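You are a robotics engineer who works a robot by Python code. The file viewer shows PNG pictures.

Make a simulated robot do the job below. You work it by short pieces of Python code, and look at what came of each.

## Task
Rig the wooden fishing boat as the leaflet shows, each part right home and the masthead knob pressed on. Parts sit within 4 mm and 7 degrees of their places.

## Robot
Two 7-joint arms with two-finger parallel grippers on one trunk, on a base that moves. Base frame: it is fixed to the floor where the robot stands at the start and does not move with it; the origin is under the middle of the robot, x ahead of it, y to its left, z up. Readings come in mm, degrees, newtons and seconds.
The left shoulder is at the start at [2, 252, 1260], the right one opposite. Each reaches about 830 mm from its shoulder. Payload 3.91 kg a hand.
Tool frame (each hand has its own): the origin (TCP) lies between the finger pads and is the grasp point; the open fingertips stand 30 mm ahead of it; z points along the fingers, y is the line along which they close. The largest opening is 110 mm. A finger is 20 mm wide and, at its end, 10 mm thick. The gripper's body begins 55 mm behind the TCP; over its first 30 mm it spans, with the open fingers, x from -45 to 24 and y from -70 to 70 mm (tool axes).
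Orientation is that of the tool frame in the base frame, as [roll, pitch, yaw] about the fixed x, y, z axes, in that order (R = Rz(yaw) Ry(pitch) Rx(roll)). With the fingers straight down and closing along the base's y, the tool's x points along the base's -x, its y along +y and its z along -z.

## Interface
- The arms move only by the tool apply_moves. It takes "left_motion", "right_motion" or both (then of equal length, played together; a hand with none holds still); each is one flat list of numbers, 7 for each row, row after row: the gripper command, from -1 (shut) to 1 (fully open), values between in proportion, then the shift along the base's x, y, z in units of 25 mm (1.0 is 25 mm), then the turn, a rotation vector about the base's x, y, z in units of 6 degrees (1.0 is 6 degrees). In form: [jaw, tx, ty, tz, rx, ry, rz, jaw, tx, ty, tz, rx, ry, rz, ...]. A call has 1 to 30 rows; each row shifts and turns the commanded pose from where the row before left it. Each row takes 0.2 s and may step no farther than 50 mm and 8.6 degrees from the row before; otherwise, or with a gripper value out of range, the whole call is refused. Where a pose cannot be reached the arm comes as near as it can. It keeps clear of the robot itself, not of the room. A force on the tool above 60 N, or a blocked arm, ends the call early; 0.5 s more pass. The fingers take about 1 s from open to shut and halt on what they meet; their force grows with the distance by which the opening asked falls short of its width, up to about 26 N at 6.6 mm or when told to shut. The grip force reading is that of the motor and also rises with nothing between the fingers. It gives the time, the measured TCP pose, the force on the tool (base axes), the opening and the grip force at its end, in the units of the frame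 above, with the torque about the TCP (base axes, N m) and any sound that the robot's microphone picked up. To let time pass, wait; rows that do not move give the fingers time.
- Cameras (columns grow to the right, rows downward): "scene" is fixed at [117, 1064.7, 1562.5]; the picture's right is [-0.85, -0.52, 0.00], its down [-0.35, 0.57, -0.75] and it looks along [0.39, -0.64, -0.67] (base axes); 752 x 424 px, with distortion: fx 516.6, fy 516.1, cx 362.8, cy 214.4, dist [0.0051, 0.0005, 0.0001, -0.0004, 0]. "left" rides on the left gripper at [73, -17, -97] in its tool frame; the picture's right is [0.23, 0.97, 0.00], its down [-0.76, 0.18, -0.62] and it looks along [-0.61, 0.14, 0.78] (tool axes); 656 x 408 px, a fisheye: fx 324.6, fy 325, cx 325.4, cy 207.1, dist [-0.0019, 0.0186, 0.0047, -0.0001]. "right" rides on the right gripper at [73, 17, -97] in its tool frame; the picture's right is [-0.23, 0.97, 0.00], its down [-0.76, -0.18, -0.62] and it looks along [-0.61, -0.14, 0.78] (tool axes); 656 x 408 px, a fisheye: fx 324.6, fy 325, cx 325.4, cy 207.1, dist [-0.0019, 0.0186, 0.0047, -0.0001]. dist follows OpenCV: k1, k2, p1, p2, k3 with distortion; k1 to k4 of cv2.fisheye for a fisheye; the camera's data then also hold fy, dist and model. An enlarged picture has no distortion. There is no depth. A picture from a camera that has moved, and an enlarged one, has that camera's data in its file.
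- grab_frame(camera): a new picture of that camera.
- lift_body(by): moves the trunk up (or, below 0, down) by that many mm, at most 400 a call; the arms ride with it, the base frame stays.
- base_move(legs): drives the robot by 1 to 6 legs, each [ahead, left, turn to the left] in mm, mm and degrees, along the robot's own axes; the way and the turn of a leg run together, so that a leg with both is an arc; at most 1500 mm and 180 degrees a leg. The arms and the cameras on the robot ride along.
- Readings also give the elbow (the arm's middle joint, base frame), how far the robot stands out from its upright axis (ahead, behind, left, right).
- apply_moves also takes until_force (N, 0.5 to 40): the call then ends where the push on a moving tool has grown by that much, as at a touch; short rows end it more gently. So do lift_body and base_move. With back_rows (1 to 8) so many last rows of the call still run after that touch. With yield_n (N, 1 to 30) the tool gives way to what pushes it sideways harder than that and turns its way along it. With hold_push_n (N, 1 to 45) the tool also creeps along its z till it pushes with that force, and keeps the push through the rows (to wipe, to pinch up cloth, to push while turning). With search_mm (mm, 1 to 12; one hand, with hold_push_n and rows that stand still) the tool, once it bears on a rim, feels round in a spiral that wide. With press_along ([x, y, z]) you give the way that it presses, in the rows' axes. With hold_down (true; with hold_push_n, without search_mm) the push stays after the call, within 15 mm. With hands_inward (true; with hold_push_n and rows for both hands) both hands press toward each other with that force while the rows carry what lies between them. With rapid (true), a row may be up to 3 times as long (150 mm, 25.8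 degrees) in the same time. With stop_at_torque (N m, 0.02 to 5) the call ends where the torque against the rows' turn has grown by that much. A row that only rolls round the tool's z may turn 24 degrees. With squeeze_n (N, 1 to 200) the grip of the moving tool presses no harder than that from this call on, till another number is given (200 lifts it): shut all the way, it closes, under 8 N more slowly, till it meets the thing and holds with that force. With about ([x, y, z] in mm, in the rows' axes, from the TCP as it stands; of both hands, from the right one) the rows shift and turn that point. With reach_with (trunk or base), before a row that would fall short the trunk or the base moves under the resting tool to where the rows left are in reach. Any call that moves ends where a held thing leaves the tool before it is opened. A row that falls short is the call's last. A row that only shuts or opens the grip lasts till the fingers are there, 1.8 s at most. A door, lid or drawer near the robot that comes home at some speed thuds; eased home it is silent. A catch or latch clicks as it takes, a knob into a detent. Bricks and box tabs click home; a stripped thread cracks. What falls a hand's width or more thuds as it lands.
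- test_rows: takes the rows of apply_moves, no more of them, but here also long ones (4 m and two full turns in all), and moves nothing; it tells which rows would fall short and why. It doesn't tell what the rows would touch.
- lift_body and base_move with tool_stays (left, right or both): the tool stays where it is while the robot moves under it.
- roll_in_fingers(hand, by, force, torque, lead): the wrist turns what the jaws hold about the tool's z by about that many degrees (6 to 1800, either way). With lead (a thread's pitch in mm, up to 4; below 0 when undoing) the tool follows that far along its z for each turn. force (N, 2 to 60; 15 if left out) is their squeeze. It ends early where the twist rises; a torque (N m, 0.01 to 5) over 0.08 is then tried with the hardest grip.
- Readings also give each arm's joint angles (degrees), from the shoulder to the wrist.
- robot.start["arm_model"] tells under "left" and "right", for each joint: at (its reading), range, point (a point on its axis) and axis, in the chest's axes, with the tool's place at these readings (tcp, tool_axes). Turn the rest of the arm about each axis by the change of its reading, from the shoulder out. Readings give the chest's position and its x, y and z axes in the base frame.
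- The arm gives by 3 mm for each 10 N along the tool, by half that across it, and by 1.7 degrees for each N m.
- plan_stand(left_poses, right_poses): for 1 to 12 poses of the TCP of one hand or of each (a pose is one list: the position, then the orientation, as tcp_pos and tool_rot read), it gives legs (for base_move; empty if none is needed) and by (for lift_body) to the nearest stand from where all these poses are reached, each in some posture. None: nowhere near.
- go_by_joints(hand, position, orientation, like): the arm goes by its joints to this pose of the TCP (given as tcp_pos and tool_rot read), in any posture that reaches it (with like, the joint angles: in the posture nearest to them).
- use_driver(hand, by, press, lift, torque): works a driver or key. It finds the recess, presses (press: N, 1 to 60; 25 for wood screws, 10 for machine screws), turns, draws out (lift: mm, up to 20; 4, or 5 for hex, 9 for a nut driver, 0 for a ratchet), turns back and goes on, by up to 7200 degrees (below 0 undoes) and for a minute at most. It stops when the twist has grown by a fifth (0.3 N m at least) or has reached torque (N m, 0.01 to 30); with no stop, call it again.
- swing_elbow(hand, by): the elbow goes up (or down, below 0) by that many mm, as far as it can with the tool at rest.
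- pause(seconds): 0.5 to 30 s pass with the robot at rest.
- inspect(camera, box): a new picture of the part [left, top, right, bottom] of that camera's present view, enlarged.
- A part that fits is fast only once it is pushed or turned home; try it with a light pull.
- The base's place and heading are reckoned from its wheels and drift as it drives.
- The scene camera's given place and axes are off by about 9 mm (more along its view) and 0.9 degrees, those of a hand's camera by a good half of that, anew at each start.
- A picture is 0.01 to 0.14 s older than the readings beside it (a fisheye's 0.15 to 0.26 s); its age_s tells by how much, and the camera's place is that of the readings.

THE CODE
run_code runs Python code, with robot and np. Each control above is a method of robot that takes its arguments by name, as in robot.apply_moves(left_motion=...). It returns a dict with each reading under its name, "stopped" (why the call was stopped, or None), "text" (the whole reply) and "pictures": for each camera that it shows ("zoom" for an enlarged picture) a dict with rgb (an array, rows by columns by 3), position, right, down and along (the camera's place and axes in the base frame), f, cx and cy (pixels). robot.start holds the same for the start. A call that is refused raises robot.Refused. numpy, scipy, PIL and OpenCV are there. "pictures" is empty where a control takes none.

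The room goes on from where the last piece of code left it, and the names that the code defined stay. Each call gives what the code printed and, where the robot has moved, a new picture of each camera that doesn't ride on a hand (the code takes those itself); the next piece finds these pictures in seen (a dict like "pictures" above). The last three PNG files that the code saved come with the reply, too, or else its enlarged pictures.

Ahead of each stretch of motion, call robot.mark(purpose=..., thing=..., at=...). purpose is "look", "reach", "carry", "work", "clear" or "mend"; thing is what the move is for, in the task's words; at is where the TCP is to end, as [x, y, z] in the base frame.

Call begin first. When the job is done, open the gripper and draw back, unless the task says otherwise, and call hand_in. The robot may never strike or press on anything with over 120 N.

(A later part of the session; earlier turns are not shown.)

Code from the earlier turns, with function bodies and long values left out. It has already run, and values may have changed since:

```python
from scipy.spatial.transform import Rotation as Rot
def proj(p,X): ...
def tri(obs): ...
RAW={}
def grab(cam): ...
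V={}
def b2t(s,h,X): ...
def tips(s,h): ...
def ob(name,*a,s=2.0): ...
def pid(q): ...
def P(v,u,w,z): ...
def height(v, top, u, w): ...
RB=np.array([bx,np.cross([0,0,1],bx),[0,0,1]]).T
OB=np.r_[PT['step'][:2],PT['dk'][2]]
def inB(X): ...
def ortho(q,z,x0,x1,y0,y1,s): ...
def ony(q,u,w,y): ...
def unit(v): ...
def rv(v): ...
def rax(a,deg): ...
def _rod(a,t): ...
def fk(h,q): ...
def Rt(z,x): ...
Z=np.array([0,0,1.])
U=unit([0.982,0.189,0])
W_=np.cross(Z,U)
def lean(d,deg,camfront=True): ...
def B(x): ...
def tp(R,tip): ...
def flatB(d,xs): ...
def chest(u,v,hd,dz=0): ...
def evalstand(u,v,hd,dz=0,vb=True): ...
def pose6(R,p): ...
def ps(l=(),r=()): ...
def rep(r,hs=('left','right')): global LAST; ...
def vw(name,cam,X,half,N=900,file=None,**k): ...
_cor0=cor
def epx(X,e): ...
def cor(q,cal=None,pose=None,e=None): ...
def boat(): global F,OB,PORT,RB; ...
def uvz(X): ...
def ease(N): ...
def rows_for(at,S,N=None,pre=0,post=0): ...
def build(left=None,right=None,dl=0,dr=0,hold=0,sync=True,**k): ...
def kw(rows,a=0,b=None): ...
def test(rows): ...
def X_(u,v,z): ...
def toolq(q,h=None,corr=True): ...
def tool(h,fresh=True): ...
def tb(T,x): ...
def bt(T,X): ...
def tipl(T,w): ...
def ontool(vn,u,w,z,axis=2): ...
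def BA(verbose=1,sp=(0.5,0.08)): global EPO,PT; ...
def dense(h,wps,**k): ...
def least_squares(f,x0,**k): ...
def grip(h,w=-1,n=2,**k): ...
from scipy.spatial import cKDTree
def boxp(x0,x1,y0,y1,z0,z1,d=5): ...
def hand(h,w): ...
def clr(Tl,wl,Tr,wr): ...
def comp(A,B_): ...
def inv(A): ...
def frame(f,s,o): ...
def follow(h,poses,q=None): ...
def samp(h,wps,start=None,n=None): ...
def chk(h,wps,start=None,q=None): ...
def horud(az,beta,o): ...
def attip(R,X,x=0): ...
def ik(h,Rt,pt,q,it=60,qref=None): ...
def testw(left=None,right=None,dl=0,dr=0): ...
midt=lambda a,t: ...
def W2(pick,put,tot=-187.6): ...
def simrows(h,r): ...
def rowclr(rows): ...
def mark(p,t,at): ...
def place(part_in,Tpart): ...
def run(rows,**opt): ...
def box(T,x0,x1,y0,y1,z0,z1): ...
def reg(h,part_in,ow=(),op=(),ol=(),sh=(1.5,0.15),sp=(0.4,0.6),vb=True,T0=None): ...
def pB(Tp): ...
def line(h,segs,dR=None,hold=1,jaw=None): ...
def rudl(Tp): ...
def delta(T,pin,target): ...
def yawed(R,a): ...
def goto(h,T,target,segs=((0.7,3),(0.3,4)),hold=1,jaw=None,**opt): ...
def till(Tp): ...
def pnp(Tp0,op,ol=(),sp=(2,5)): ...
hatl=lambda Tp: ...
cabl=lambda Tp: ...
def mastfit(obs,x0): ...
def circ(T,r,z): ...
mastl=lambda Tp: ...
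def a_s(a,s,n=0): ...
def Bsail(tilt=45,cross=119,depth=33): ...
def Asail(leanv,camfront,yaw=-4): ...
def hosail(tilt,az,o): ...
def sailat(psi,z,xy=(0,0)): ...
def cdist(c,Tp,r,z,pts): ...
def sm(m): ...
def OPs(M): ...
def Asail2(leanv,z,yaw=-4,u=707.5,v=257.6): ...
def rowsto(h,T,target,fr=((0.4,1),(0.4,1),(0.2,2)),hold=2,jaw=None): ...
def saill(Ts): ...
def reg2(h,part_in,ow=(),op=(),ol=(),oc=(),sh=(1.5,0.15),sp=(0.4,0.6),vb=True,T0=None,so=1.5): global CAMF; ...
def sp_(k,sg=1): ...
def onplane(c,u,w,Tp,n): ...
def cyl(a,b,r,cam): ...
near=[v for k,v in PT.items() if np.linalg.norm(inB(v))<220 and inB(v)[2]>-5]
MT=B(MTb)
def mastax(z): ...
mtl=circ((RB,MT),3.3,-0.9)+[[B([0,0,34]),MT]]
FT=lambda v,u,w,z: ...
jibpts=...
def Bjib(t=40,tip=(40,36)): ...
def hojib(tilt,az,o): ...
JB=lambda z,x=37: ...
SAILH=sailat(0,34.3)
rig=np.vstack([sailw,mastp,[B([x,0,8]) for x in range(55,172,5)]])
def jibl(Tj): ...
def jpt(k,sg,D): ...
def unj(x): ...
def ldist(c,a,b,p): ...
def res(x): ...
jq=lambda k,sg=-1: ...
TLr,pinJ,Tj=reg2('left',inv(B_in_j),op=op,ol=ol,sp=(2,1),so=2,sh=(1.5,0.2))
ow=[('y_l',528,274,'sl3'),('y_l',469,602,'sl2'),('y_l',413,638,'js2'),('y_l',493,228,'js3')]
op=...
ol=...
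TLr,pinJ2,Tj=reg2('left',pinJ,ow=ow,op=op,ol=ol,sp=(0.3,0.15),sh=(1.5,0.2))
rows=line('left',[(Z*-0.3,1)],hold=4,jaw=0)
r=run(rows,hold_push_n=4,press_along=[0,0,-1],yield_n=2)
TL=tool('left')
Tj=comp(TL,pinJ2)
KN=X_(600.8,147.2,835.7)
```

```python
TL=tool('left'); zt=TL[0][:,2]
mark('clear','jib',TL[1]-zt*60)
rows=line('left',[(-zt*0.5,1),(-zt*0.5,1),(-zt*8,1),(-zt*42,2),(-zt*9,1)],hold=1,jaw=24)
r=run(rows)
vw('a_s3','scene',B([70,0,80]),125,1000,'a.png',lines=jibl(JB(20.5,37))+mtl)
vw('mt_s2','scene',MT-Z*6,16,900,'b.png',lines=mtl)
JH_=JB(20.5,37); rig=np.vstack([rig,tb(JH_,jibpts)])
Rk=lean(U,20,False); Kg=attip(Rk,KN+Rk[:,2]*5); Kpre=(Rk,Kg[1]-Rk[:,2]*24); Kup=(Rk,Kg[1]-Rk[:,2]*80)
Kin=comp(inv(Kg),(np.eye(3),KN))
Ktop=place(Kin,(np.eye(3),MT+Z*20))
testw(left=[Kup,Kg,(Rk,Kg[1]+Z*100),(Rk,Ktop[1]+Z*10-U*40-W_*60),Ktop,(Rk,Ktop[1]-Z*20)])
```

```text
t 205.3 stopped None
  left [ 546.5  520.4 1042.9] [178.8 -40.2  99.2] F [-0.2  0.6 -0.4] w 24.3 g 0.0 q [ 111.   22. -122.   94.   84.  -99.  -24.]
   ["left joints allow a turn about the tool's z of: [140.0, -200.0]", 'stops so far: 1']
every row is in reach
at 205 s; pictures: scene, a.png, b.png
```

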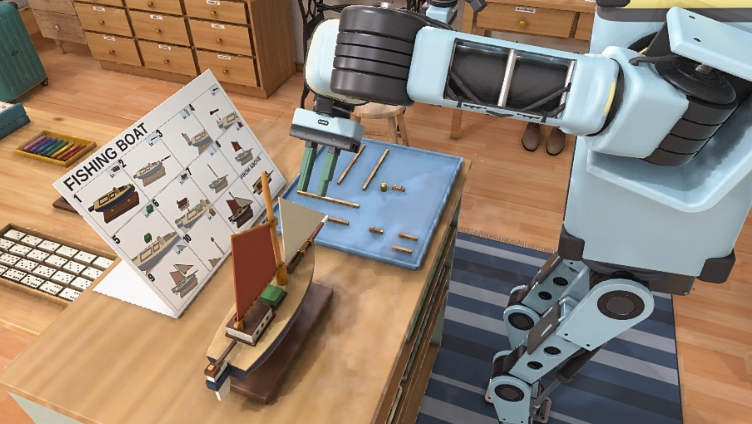

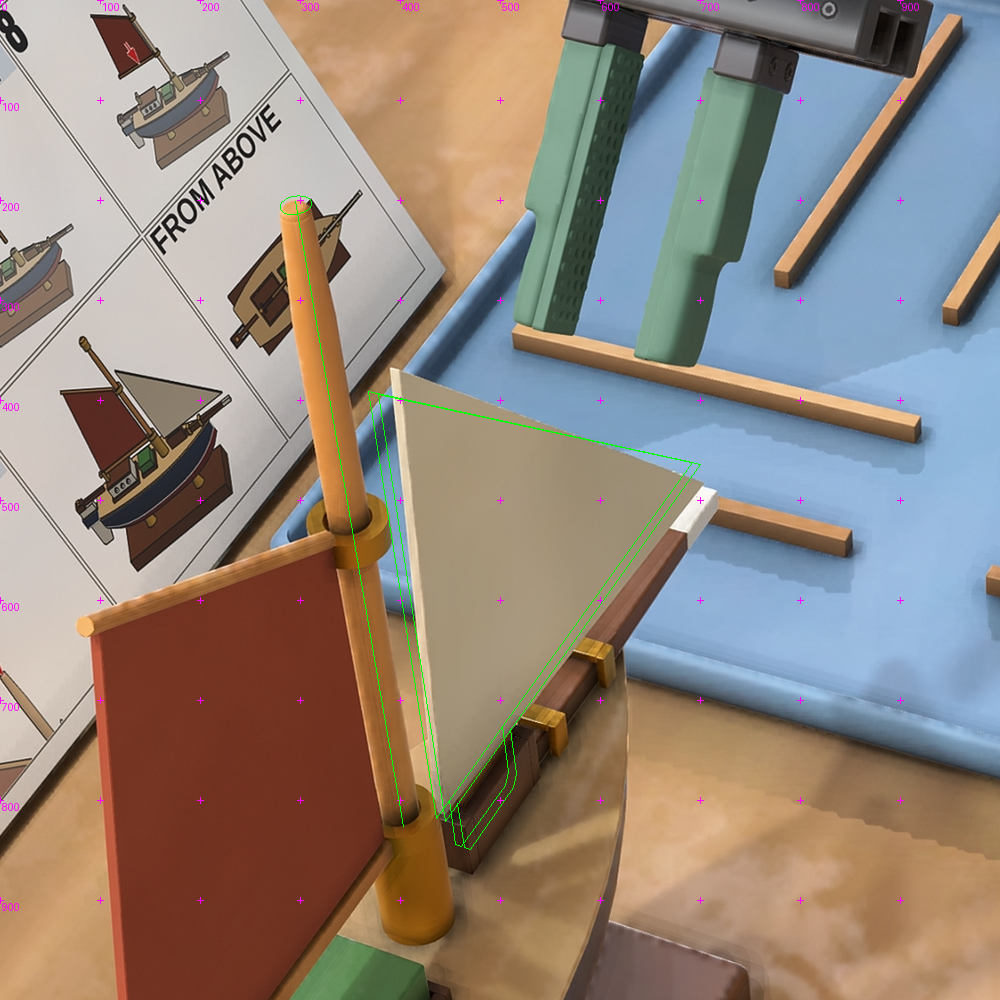

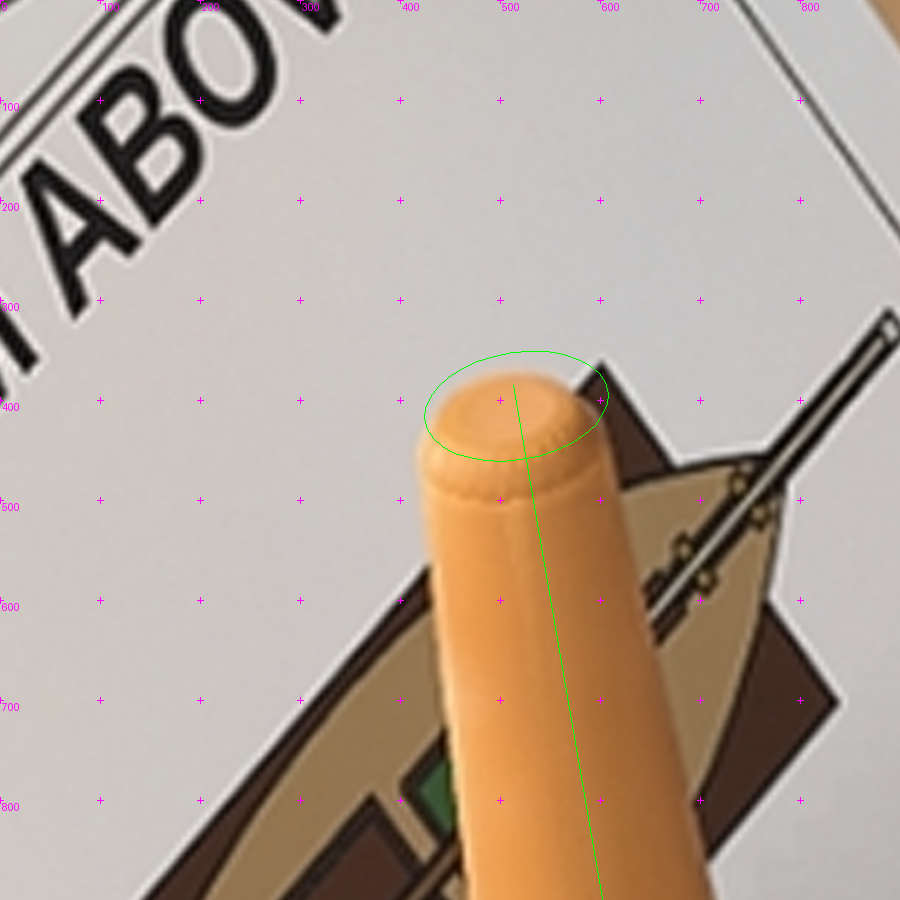

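```python
Tjs=pnp(JH_,[('a_s3',397,370,jq('H')),('a_s3',704,484,jq('T')),('a_s3',445,819,jq('C'))],sp=(0.5,0.3,0.8,2,4,1)); pB(Tjs)
rig=np.vstack([rig,tb(Tjs,jibpts)])
rows=build(left=[(Kup[0],Kup[1],28),(Kpre[0],Kpre[1],28,28)],hold=2)
test(rows); S=rowclr(rows)
dr_=[round(cKDTree(tb(s[:2],hand('left',s[2]))).query(rig)[0].min()) for s in S['left']]; print('left-rig',dr_)
print('left lowest',[round(tb(s[:2],hand('left',s[2]))[:,2].min()) for s in S['left']])
assert min(dr_)>18
mark('reach','masthead knob',Kg[1])
r=run(rows)
TL=tool('left')
def sph(c,r,cam):
    d=unit(c-np.array(cam['position'])); a=unit(np.cross(d,Z)); b=np.cross(d,a); return [[c+r*(np.cos(t)*a+np.sin(t)*b) for t in np.linspace(0,2*np.pi,41)]]
def knobl(Tk,cam): return sph(Tk[1],7.75,cam)+circ(Tk,6.85,-11.7)
I3=np.eye(3)
vw('kn_l','left',KN-Z*2,24,1000,'a.png',lines=knobl((I3,KN),cor(grab('left')|{'cam':'left','ep':1}) if False else RAW['left'])+tipl(TL,28))
vw('kn_s2','scene',KN+Z*8,32,1000,'b.png',lines=knobl((I3,KN),cor(V['kn_s']))+tipl(TL,28))
```

```text
offset [ 0.05 -0.06  0.01  0.19  3.24 -0.22] res [0, 1, 0, 1, 0, -1]
part in boat: pos [37.05 -0.06 20.51] rot [ 0.19  3.24 -0.22]
20 rows: every row is in reach
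hand clearance [264, 251, 239, 227, 217, 208, 200, 193, 187, 180, 171, 161, 152, 145, 143, 147, 147, 147, 147, 147]
left-rig [30, 35, 41, 46, 53, 60, 69, 84, 99, 116, 135, 151, 161, 170, 172, 170, 164, 162, 162, 162]
left lowest [1010, 1001, 992, 983, 975, 967, 959, 952, 945, 938, 930, 923, 916, 907, 894, 876, 857, 850, 850, 850]
t 210.1 stopped None
  left [546.  253.8 883.6] [-179.7   19.9 -168.9] F [ 0.9 -0.2  0. ] w 28.0 g 0.0 q [  87.    6. -113.   93.   56.  -68.  100.]
   ["left joints allow a turn about the tool's z of: [290.0, -130.0]", 'stops so far: 1']
at 210 s; pictures: scene, a.png, b.png
```

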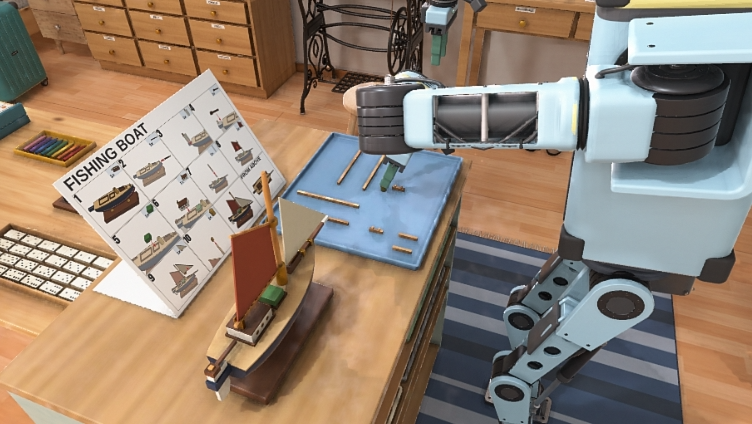

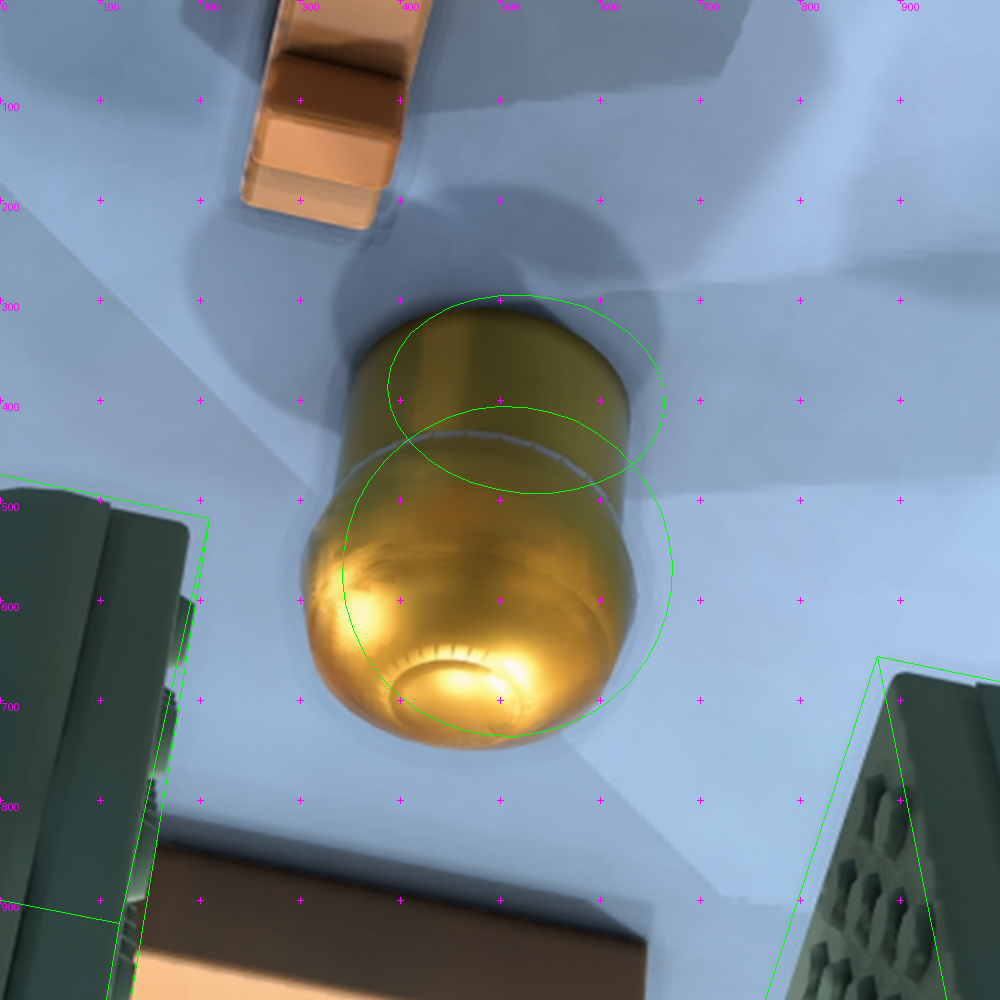

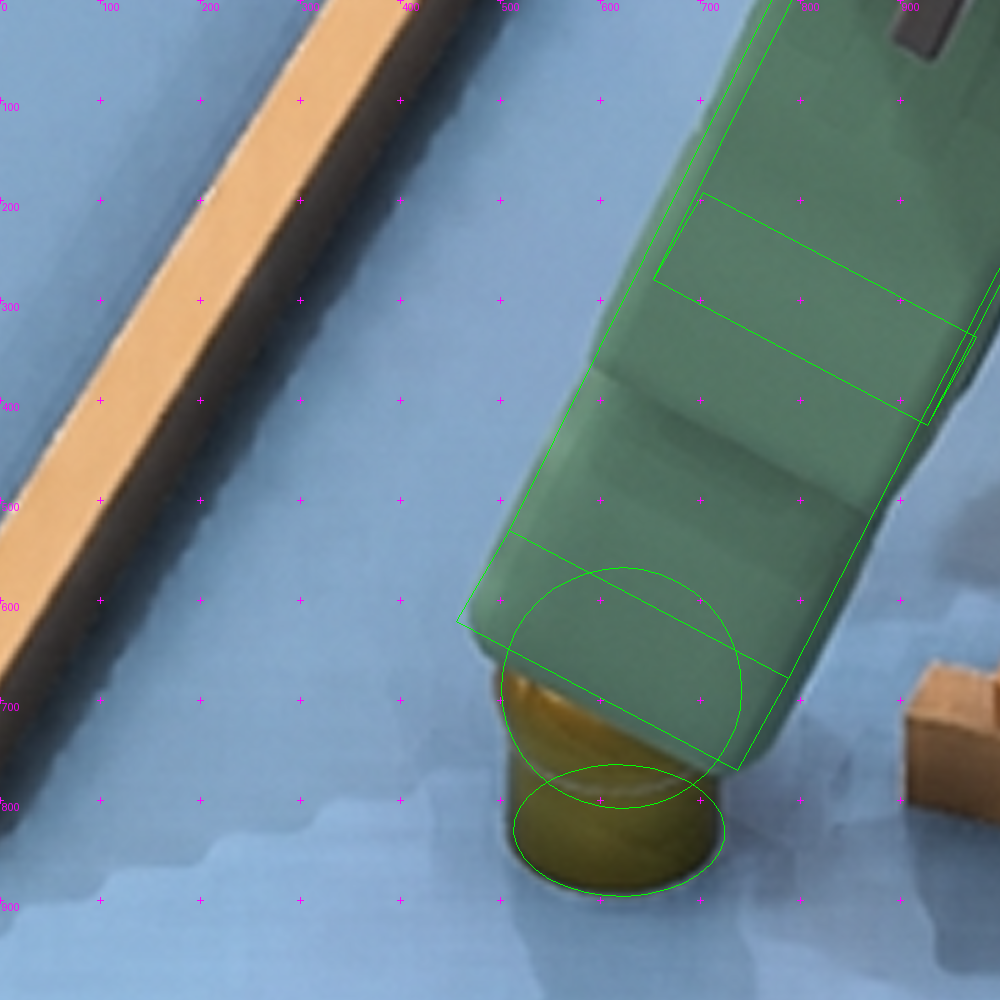

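```python
T0=toolq(RAW['left'],'left',corr=False)
def camL(v,e):
    p=_cor0(V[v],None,{}); 
    if V[v]['cam']=='left': p.update(position=p['position']+e)
    return p
def res(x):
    X=x[:3]; e=x[3:6]; hs=x[6]; ht=x[7]; rs=x[8]; Tk=(I3,X); cl=camL('kn_l',e)
    r=[(proj(cl,X)-[470,585])/4,(proj(cor(V['kn_s']),X)-[665,540])/6,cdist(cl,Tk,rs,-hs,[(349,385),(400,322),(475,306),(560,328),(630,415)])/3,
       cdist(cor(V['kn_s2']),Tk,rs,-hs,[(507,835),(550,882),(612,895),(680,880),(720,835)])/3,(proj(cl,X+Z*ht)-[456,699])/4,(uvz(e)-[-0.6,0,-0.3])/[0.4,1.0,0.7],[(X[2]-hs-824.0)/0.4]]
    return np.concatenate(r)
s=least_squares(res,np.r_[KN,0,0,0,11.7,7,6.85]); print(uvz(s.x[:3]),uvz(s.x[3:6]),s.x[6:],np.round(s.fun,1))
KN2=s.x[:3]; TLr=(T0[0],T0[1]+s.x[3:6]); KHS,KHT,KRS=s.x[6:]
Kg=attip(Rk,KN2+Rk[:,2]*5); print('move',(Kg[1]-TLr[1])@Rk)
```

```text
[601.4  146.74 835.51] [-0.66  1.14 -0.4 ] [11.72  7.07  7.01] [-0.5 -0.   0.2  0.1  0.1  0.7  0.2 -0.9 -0.  -0.4  0.3  0.3 -0.1 -0.1 -0.4 -0.  -0.1  1.1 -0.1 -0.5]
move [-0.85 -1.11 24.55]
at 210 s; pictures: none, as the robot has not moved
```

```python
rows=rowsto('left',TLr,Kg,fr=((0.75,2),(0.25,2)),hold=1,jaw=23)
r=run(rows)
r=grip('left',-1,2)
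TL=tool('left'); wv=r['left_gripper_width']
Kin=comp(inv(Kg),(I3,KN2)); Tk=comp(TL,Kin)
vw('kg_l','left',Tk[1]-Z*3,20,1000,'a.png',lines=knobl(Tk,RAW['left'])+tipl(TL,wv))
vw('kg_s','scene',KN2+Z*2,26,1000,'b.png',lines=knobl((I3,KN2),cor(V['kn_s']))+tipl(TL,wv))
```

```text
t 211.2 stopped None
  left [554.5 254.  860.4] [-179.6   19.9 -169. ] F [-0.4 -0.2  0.3] w 23.2 g 0.1 q [  84.    5. -114.   88.   55.  -66.   98.]
   ["left joints allow a turn about the tool's z of: [280.0, -130.0]", 'stops so far: 1']
t 212.0 stopped None
  left [555.  255.  858.9] [ 179.9   19.9 -169.2] F [-0.2 -0.8  0.3] w 14.4 g 25.8 q [  84.    5. -114.   87.   56.  -66.   98.]
   ["left joints allow a turn about the tool's z of: [280.0, -130.0]", 'stops so far: 1']
at 212 s; pictures: scene, a.png, b.png
```

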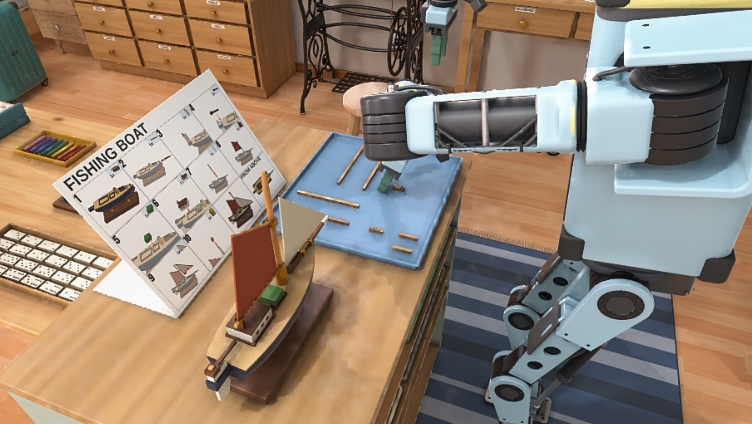

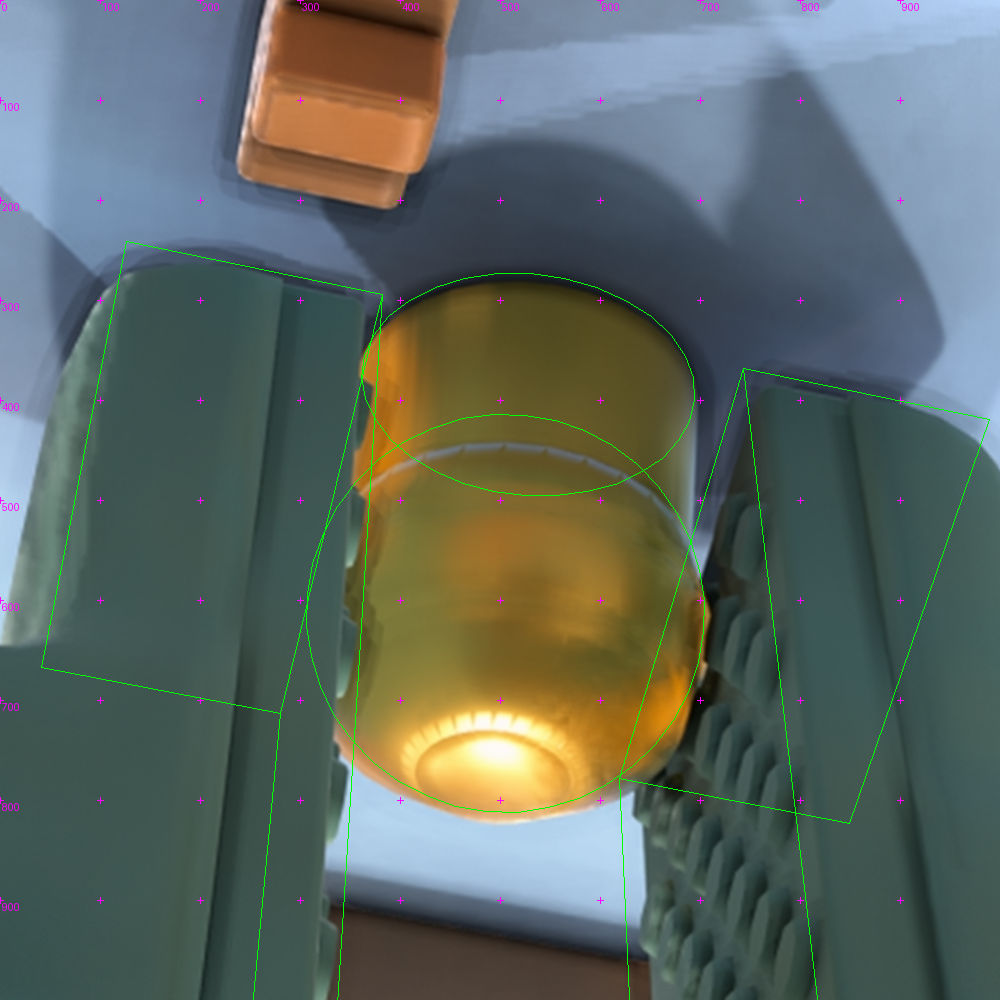

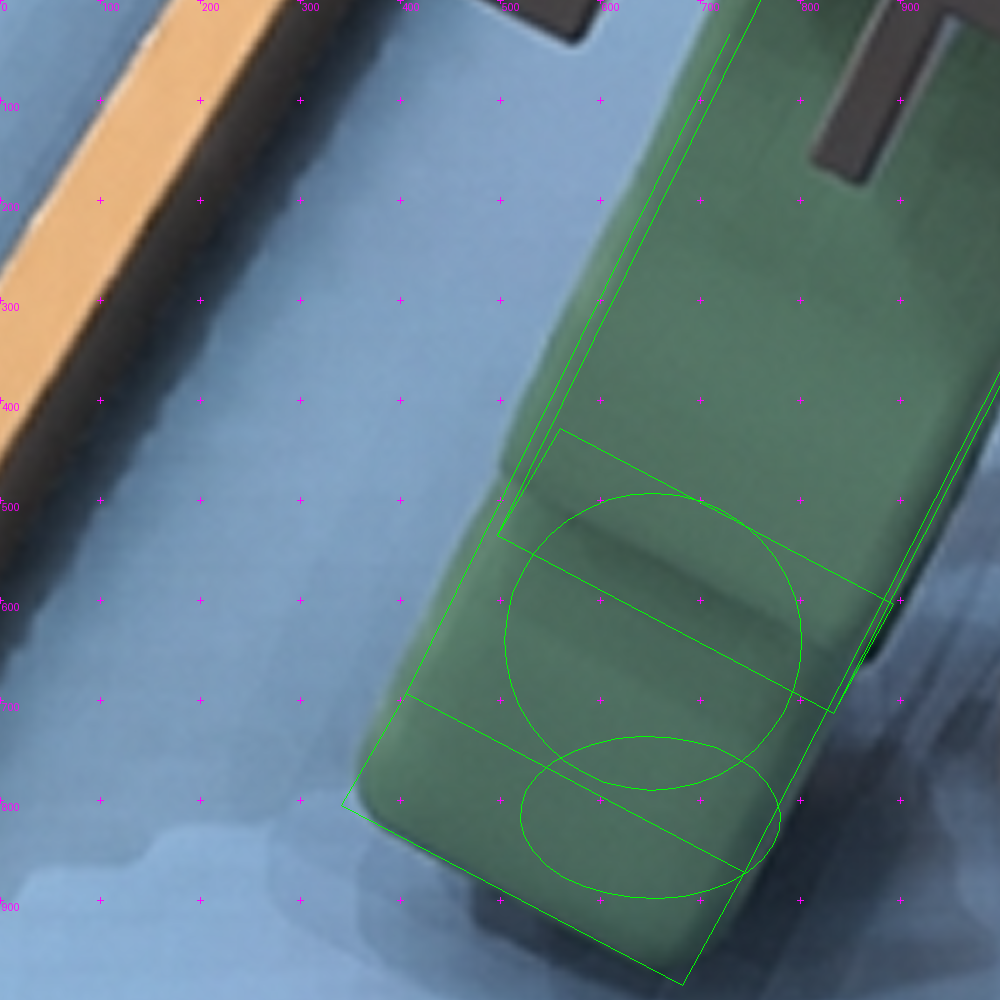

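```python
T0=toolq(RAW['left'],'left',corr=False)
def res(x):
    Xk=x[:3]; e=x[3:6]; Th=(T0[0],T0[1]+e); Tk=comp(Th,(Kin[0]@rv(np.radians(x[6:9])),Xk)); cl=camL('kg_l',e)
    return np.concatenate([cdist(cl,Tk,KRS,-KHS,[(400,317),(450,289),(520,279),(600,295),(660,335),(695,400)])/3,(proj(cl,tb(Tk,[0,0,KHT]))-[492,777])/4,
        (uvz(Tk[1]-KN2))/[0.4,2,0.2],uvz(e)/[0.5,1,0.7],[Xk[1]/0.3],x[6:9]/1.0])
s=least_squares(res,np.r_[Kin[1],np.zeros(6)]); print(s.x,np.round(s.fun,1))
Kin2=(Kin[0]@rv(np.radians(s.x[6:9])),s.x[:3])
MT2=P('mt_s2',503,408,OB[2]+225.9); print('masthead',inB(MT2))
Ktop=place(Kin2,(I3,MT2+Z*(KHS+6.5)))
TL=tool('left')
rows=build(left=[(TL[0],TL[1]+Z*60-U*10,0,30),(Ktop[0],Ktop[1]+Z*22-U*40-W_*75,0),(Ktop[0],Ktop[1]+Z*16,0,30),(Ktop[0],Ktop[1],0,12)],hold=2)
rows['left'][:,0]=-1
test(rows); S=rowclr(rows)
dr_=[round(cKDTree(np.vstack([tb(s[:2],hand('left',14)),tb(comp(s[:2],Kin2),[[0,0,-KHS]])])).query(rig)[0].min()) for s in S['left']]; print('left-rig',dr_)
print([np.round(uvz(s[1])).tolist() for s in S['left']])
```

```text
[ 0.04 -0.03 23.93 -0.11  0.27  0.04 -0.41 -0.41  0.01] [-1.4  0.3  1.   0.7 -0.7 -0.6 -0.  -0.3  0.1 -0.6 -0.  -0.1  0.3  0.1 -0.1 -0.4 -0.4  0. ]
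masthead [ -2.08  -0.49 225.9 ]
22 rows: every row is in reach
hand clearance [144, 146, 152, 163, 186, 213, 239, 267, 294, 322, 350, 379, 408, 436, 464, 491, 511, 528, 530, 530, 530, 530]
left-rig [162, 164, 161, 155, 148, 137, 121, 114, 113, 112, 109, 104, 103, 82, 60, 42, 29, 16, 9, 6, 6, 6]
[[592.0, 145.0, 867.0], [588.0, 147.0, 894.0], [586.0, 160.0, 920.0], [585.0, 178.0, 946.0], [585.0, 205.0, 971.0], [586.0, 232.0, 995.0], [587.0, 260.0, 1019.0], [587.0, 288.0, 1044.0], [588.0, 315.0, 1068.0], [589.0, 343.0, 1093.0], [590.0, 370.0, 1117.0], [590.0, 398.0, 1141.0], [591.0, 426.0, 1166.0], [594.0, 453.0, 1186.0], [600.0, 480.0, 1199.0], [611.0, 506.0, 1204.0], [621.0, 527.0, 1201.0], [631.0, 544.0, 1196.0], [632.0, 547.0, 1188.0], [632.0, 547.0, 1185.0], [632.0, 547.0, 1185.0], [632.0, 547.0, 1185.0]]
at 212 s; pictures: scene
```

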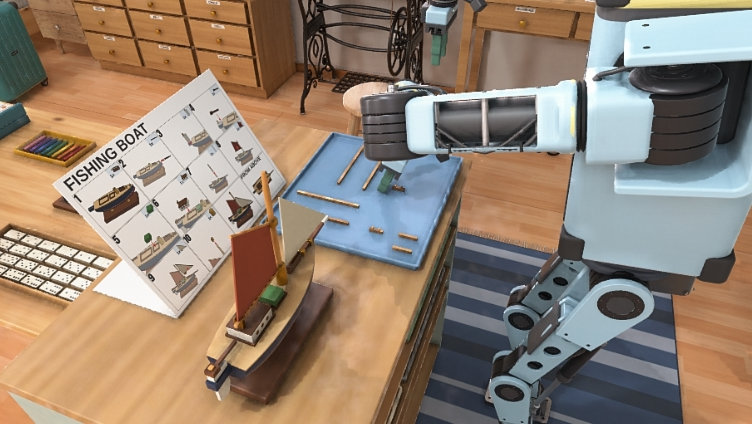

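```python
mark('carry','masthead knob',Ktop[1]-Z*16)
r=run(rows)
TL=tool('left'); Tk=comp(TL,Kin2); print('knob in boat',inB(Tk[1]),np.degrees(Rot.from_matrix(Tk[0]).as_rotvec()))
mtl=circ((RB,MT2),3.3,-1.3)+circ((RB,MT2),2.0,0)+[[B([0,0,34]),MT2]]
vw('kt_l','left',Tk[1]-Z*14,24,1000,'a.png',lines=knobl(Tk,RAW['left'])+mtl)
vw('kt_s','scene',Tk[1]-Z*12,28,1000,'b.png',lines=knobl(Tk,cor(V['kn_s']))+tipl(TL,14.4)+mtl)
vw('kt_l2','left',B([20,0,110]),150,1000,'c.png',lines=jibl(Tjs)+saill(SAILH),pts=near)
```

```text
t 216.5 stopped None
  left [ 516.9  657.5 1188.6] [ 179.4   19.9 -169.5] F [ 0.5  0.3 -0.3] w 14.4 g 25.8 q [ 121.   68. -101.  107.   89.  -83.   40.]
   ["left joints allow a turn about the tool's z of: [210.0, -130.0]", 'stops so far: 1']
knob in boat [ -3.09  -1.08 245.99] [ 0.05 -0.15 -0.14]
at 217 s; pictures: scene, a.png, b.png, c.png
```

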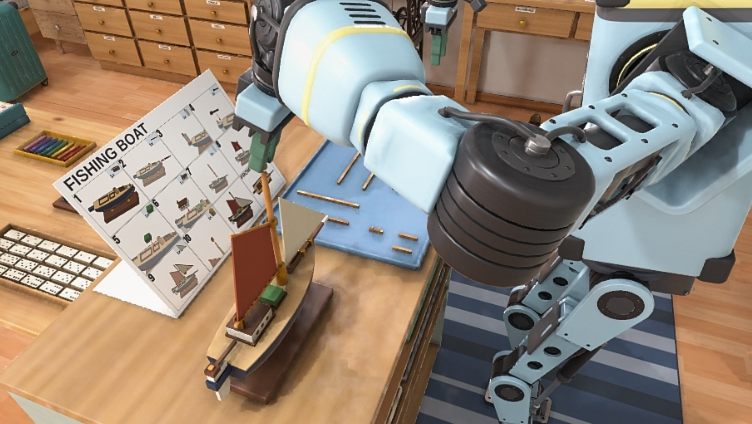

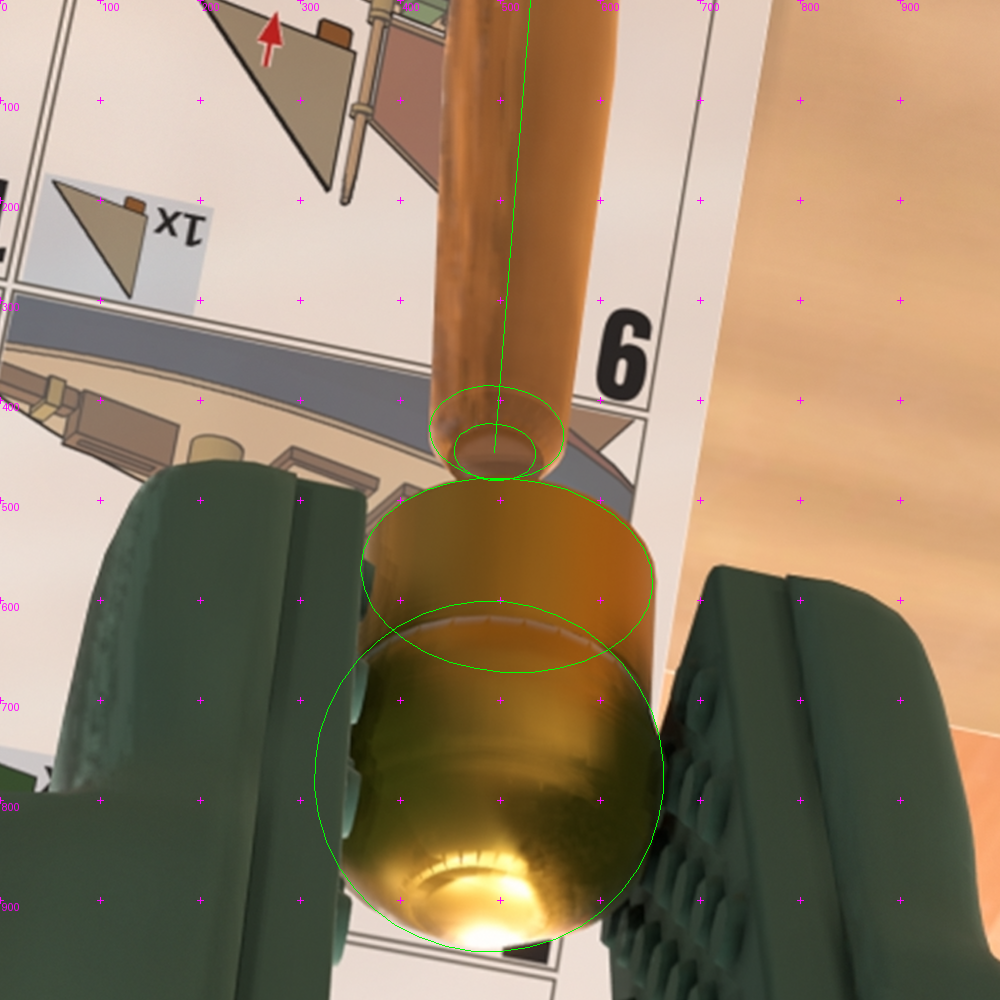

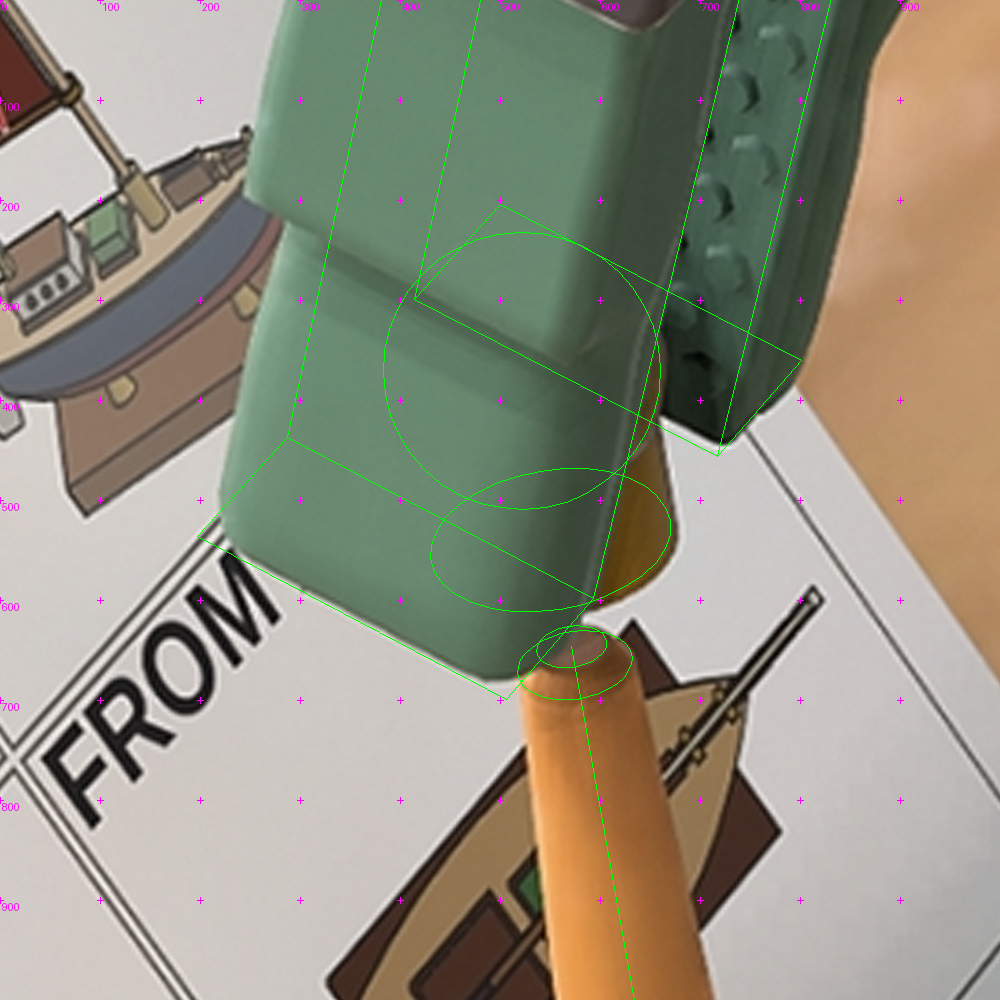

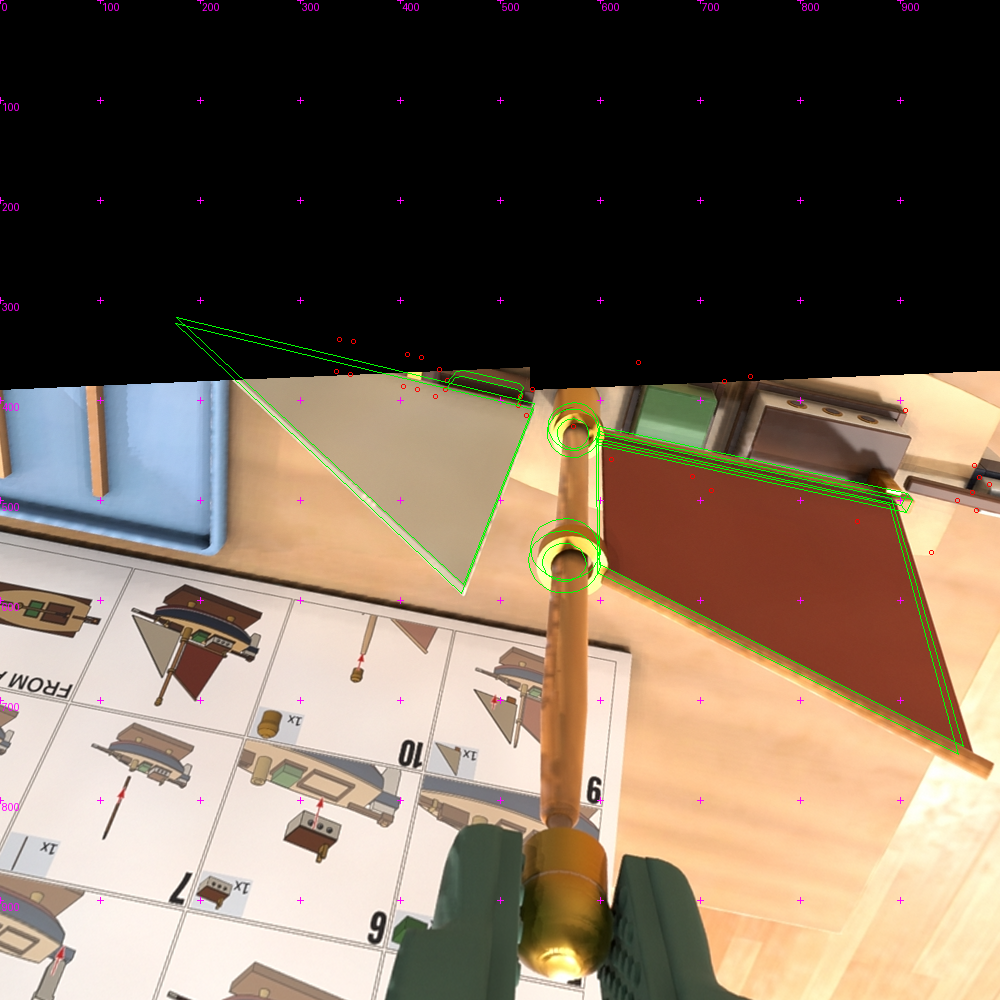

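```python
T0=toolq(RAW['left'],'left',corr=False); cs=cor(V['kt_s'])
def res(x):
    e=x[:3]; Th=(T0[0],T0[1]+e); Tk=comp(Th,(Kin2[0],Kin2[1]+x[3:6])); Mm=MT2+x[6:9]; cl=camL('kt_l',e); Tm=(RB,Mm)
    return np.concatenate([cdist(cl,Tk,KRS,-KHS,[(400,508),(450,484),(510,478),(590,497),(640,540),(656,590)])/3,cdist(cs,Tk,KRS,-KHS,[(678,535),(660,575),(630,596),(595,611)])/3,
        (proj(cl,Mm)-[496,457])/4,(proj(cs,Mm)-[575,649])/4,(proj(cor(V['mt_s2']),Mm)-[503,408])/6,(proj(cs,tb(Th,[9.4,-7.6,29.8]))-[724,445])/8,(proj(cs,tb(Th,[9.4,7.6,29.8]))-[724,445])*0,
        e/1.2,x[3:6]/[0.3,0.2,0.3],x[6:9]/[2,2,0.5]])
print(proj(cs,tb(T0,[9.4,-7.6,29.8])),proj(cs,tb(T0,[9.4,7.6,29.8])))
s=least_squares(res,np.zeros(9),loss='soft_l1',f_scale=2); print(s.x,np.round(s.fun,1))
TLr=(T0[0],T0[1]+s.x[:3]); Kin3=(Kin2[0],Kin2[1]+s.x[3:6]); Tk=comp(TLr,Kin3); MT3=MT2+s.x[6:9]
dk=MT3-tb(Tk,[0,0,-KHS]); print('skirt bottom -> masthead (boat axes)',dk@RB,'masthead',inB(MT3))
```

```text
[712.25 445.57] [581.73 595.5 ]
[-0.5  -0.09 -0.24 -0.14  0.1   0.05 -0.23  0.05 -0.04] [-1.1 -0.2  0.1  0.5 -0.5 -0.4 -0.2  0.5  0.2  0.3 -0.2  0.7 -0.2  0.   0.7  0.6 -0.4  0.7 -0.   0.  -0.4 -0.1 -0.2 -0.5  0.5  0.2 -0.1  0.  -0.1]
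skirt bottom -> masthead (boat axes) [ 1.03  0.7  -8.17] masthead [ -2.16  -0.71 225.86]
at 217 s; pictures: none, as the robot has not moved
```

```python
rows=line('left',[(dk*[1,1,0]-Z*4,3),(-Z*18,10)],hold=2,jaw=0); rows['left'][:,0]=-1
r=run(rows,until_force=3)
TL=tool('left'); Tk=comp(TL,Kin3); print('skirt bottom in boat',inB(tb(Tk,[0,0,-KHS])),'depth',(MT3-tb(Tk,[0,0,-KHS]))[2],r.get('left_mean force'))
vw('ku_l','left',Tk[1]-Z*14,24,1000,'a.png',lines=knobl(Tk,RAW['left'])+mtl)
vw('ku_s','scene',Tk[1]-Z*12,28,1000,'b.png',lines=knobl(Tk,cor(V['kn_s']))+tipl(TL,14.4)+mtl)
```

```text
t 219.5 stopped stopped in row 12 (left hand): the force on the tool changed by as much as was asked; the commanded pose now lies on the row's line, as far along as the tool got
  left [ 517.8  654.8 1171.2] [ 179.4   19.9 -169.4] F [-0.9  0.4  0.5] w 14.4 g 26.4 q [ 119.   68. -102.  108.   88.  -81.   40.]
   ["left joints allow a turn about the tool's z of: [210.0, -130.0]", 'heard: snap', 'stops so far: 1', "stopped in row 12 (left hand): the force on the tool changed by as much as was asked; the commanded pose now lies on the row's line, as far along as the tool got"]
skirt bottom in boat [ -0.94  -0.41 218.01] depth 7.855408178409789 None
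at 219 s; pictures: scene, a.png, b.png
```

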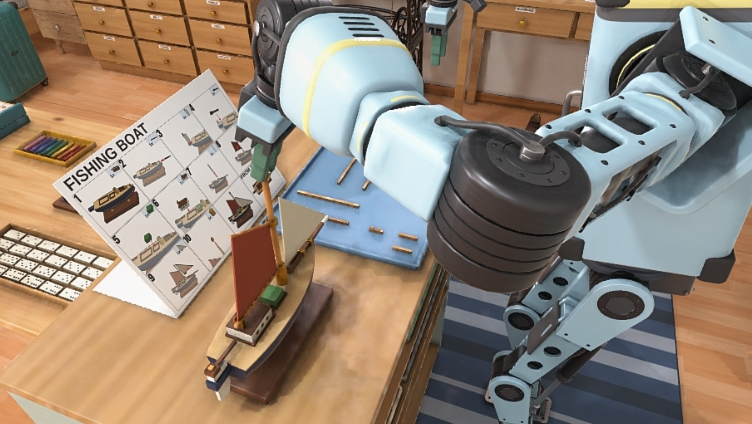

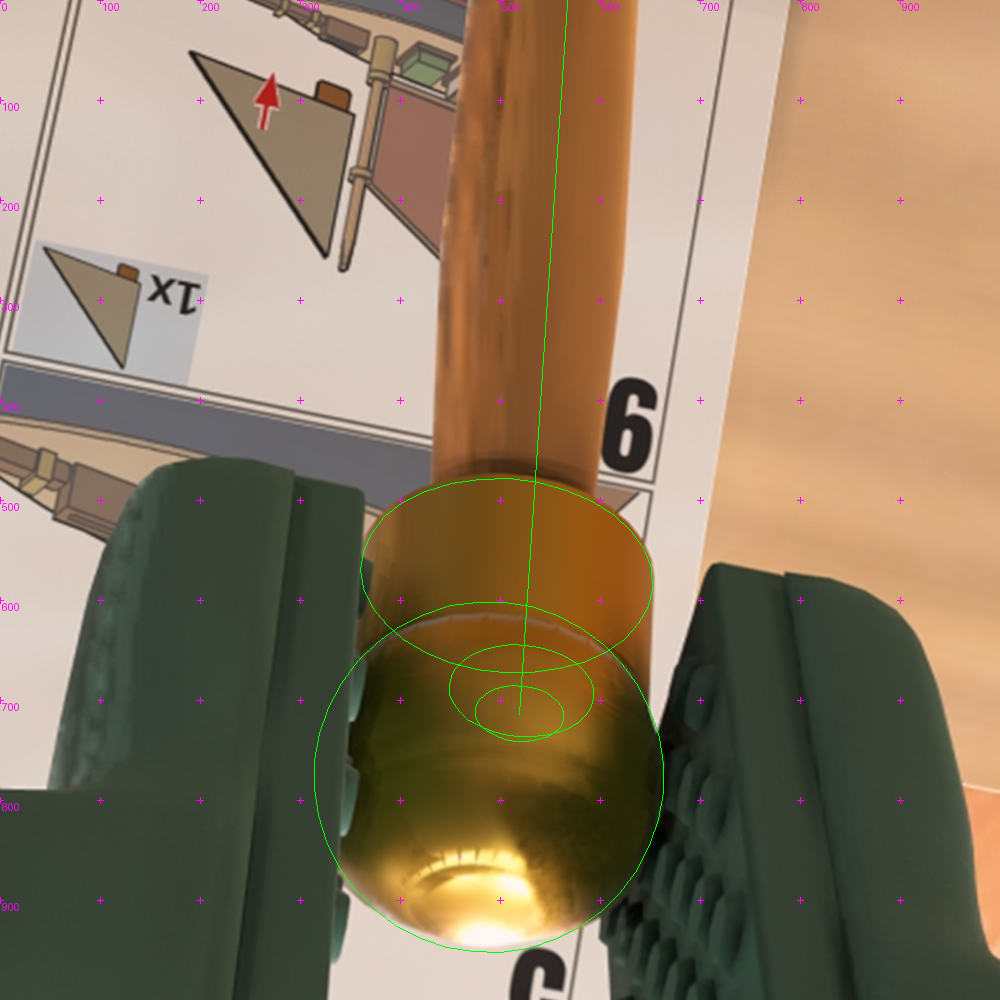

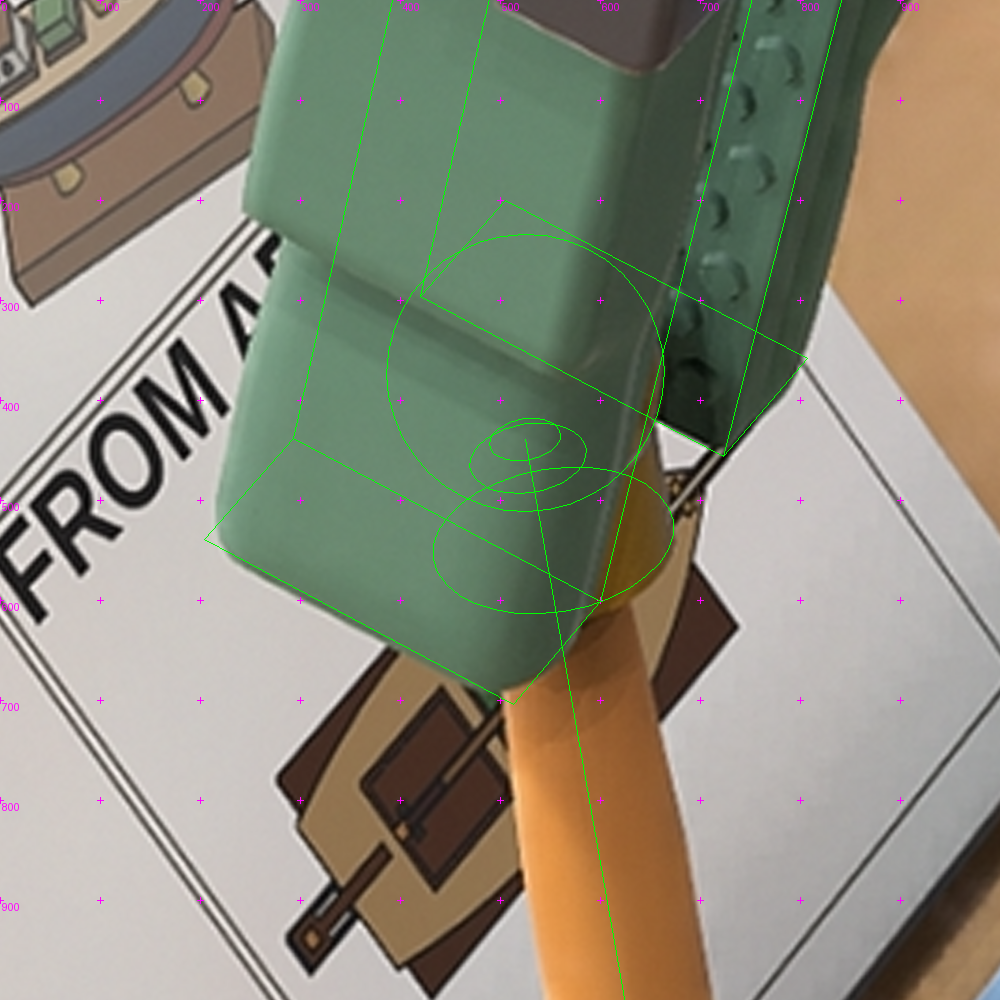

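```python
mark('work','masthead knob',TL[1])
rows=line('left',[(Z*-0.5,1)],hold=6,jaw=0); rows['left'][:,0]=-1
r=run(rows,hold_push_n=10,press_along=[0,0,-1],yield_n=2)
TL=tool('left'); Tk=comp(TL,Kin3); print('skirt bottom in boat',inB(tb(Tk,[0,0,-KHS])),'depth',(MT3-tb(Tk,[0,0,-KHS]))[2],r.get('left_mean force'))
vw('kv_l','left',Tk[1]-Z*14,24,1000,'a.png',lines=knobl(Tk,RAW['left'])+mtl)
vw('kv_s','scene',Tk[1]-Z*12,28,1000,'b.png',lines=knobl(Tk,cor(V['kn_s']))+tipl(TL,14.4)+mtl)
```

```text
t 221.0 stopped None
  left [ 517.7  654.5 1170.8] [ 179.5   20.2 -169.6] F [ 0.1 -0.2 10.2] w 14.4 g 26.0 q [ 119.   68. -101.  108.   87.  -81.   40.]
   ["left joints allow a turn about the tool's z of: [210.0, -130.0]", 'stops so far: 1']
skirt bottom in boat [ -1.12  -0.25 218.56] depth 7.307622013627224 [-0.12, 0.08, 9.97]
at 221 s; pictures: scene, a.png, b.png
```

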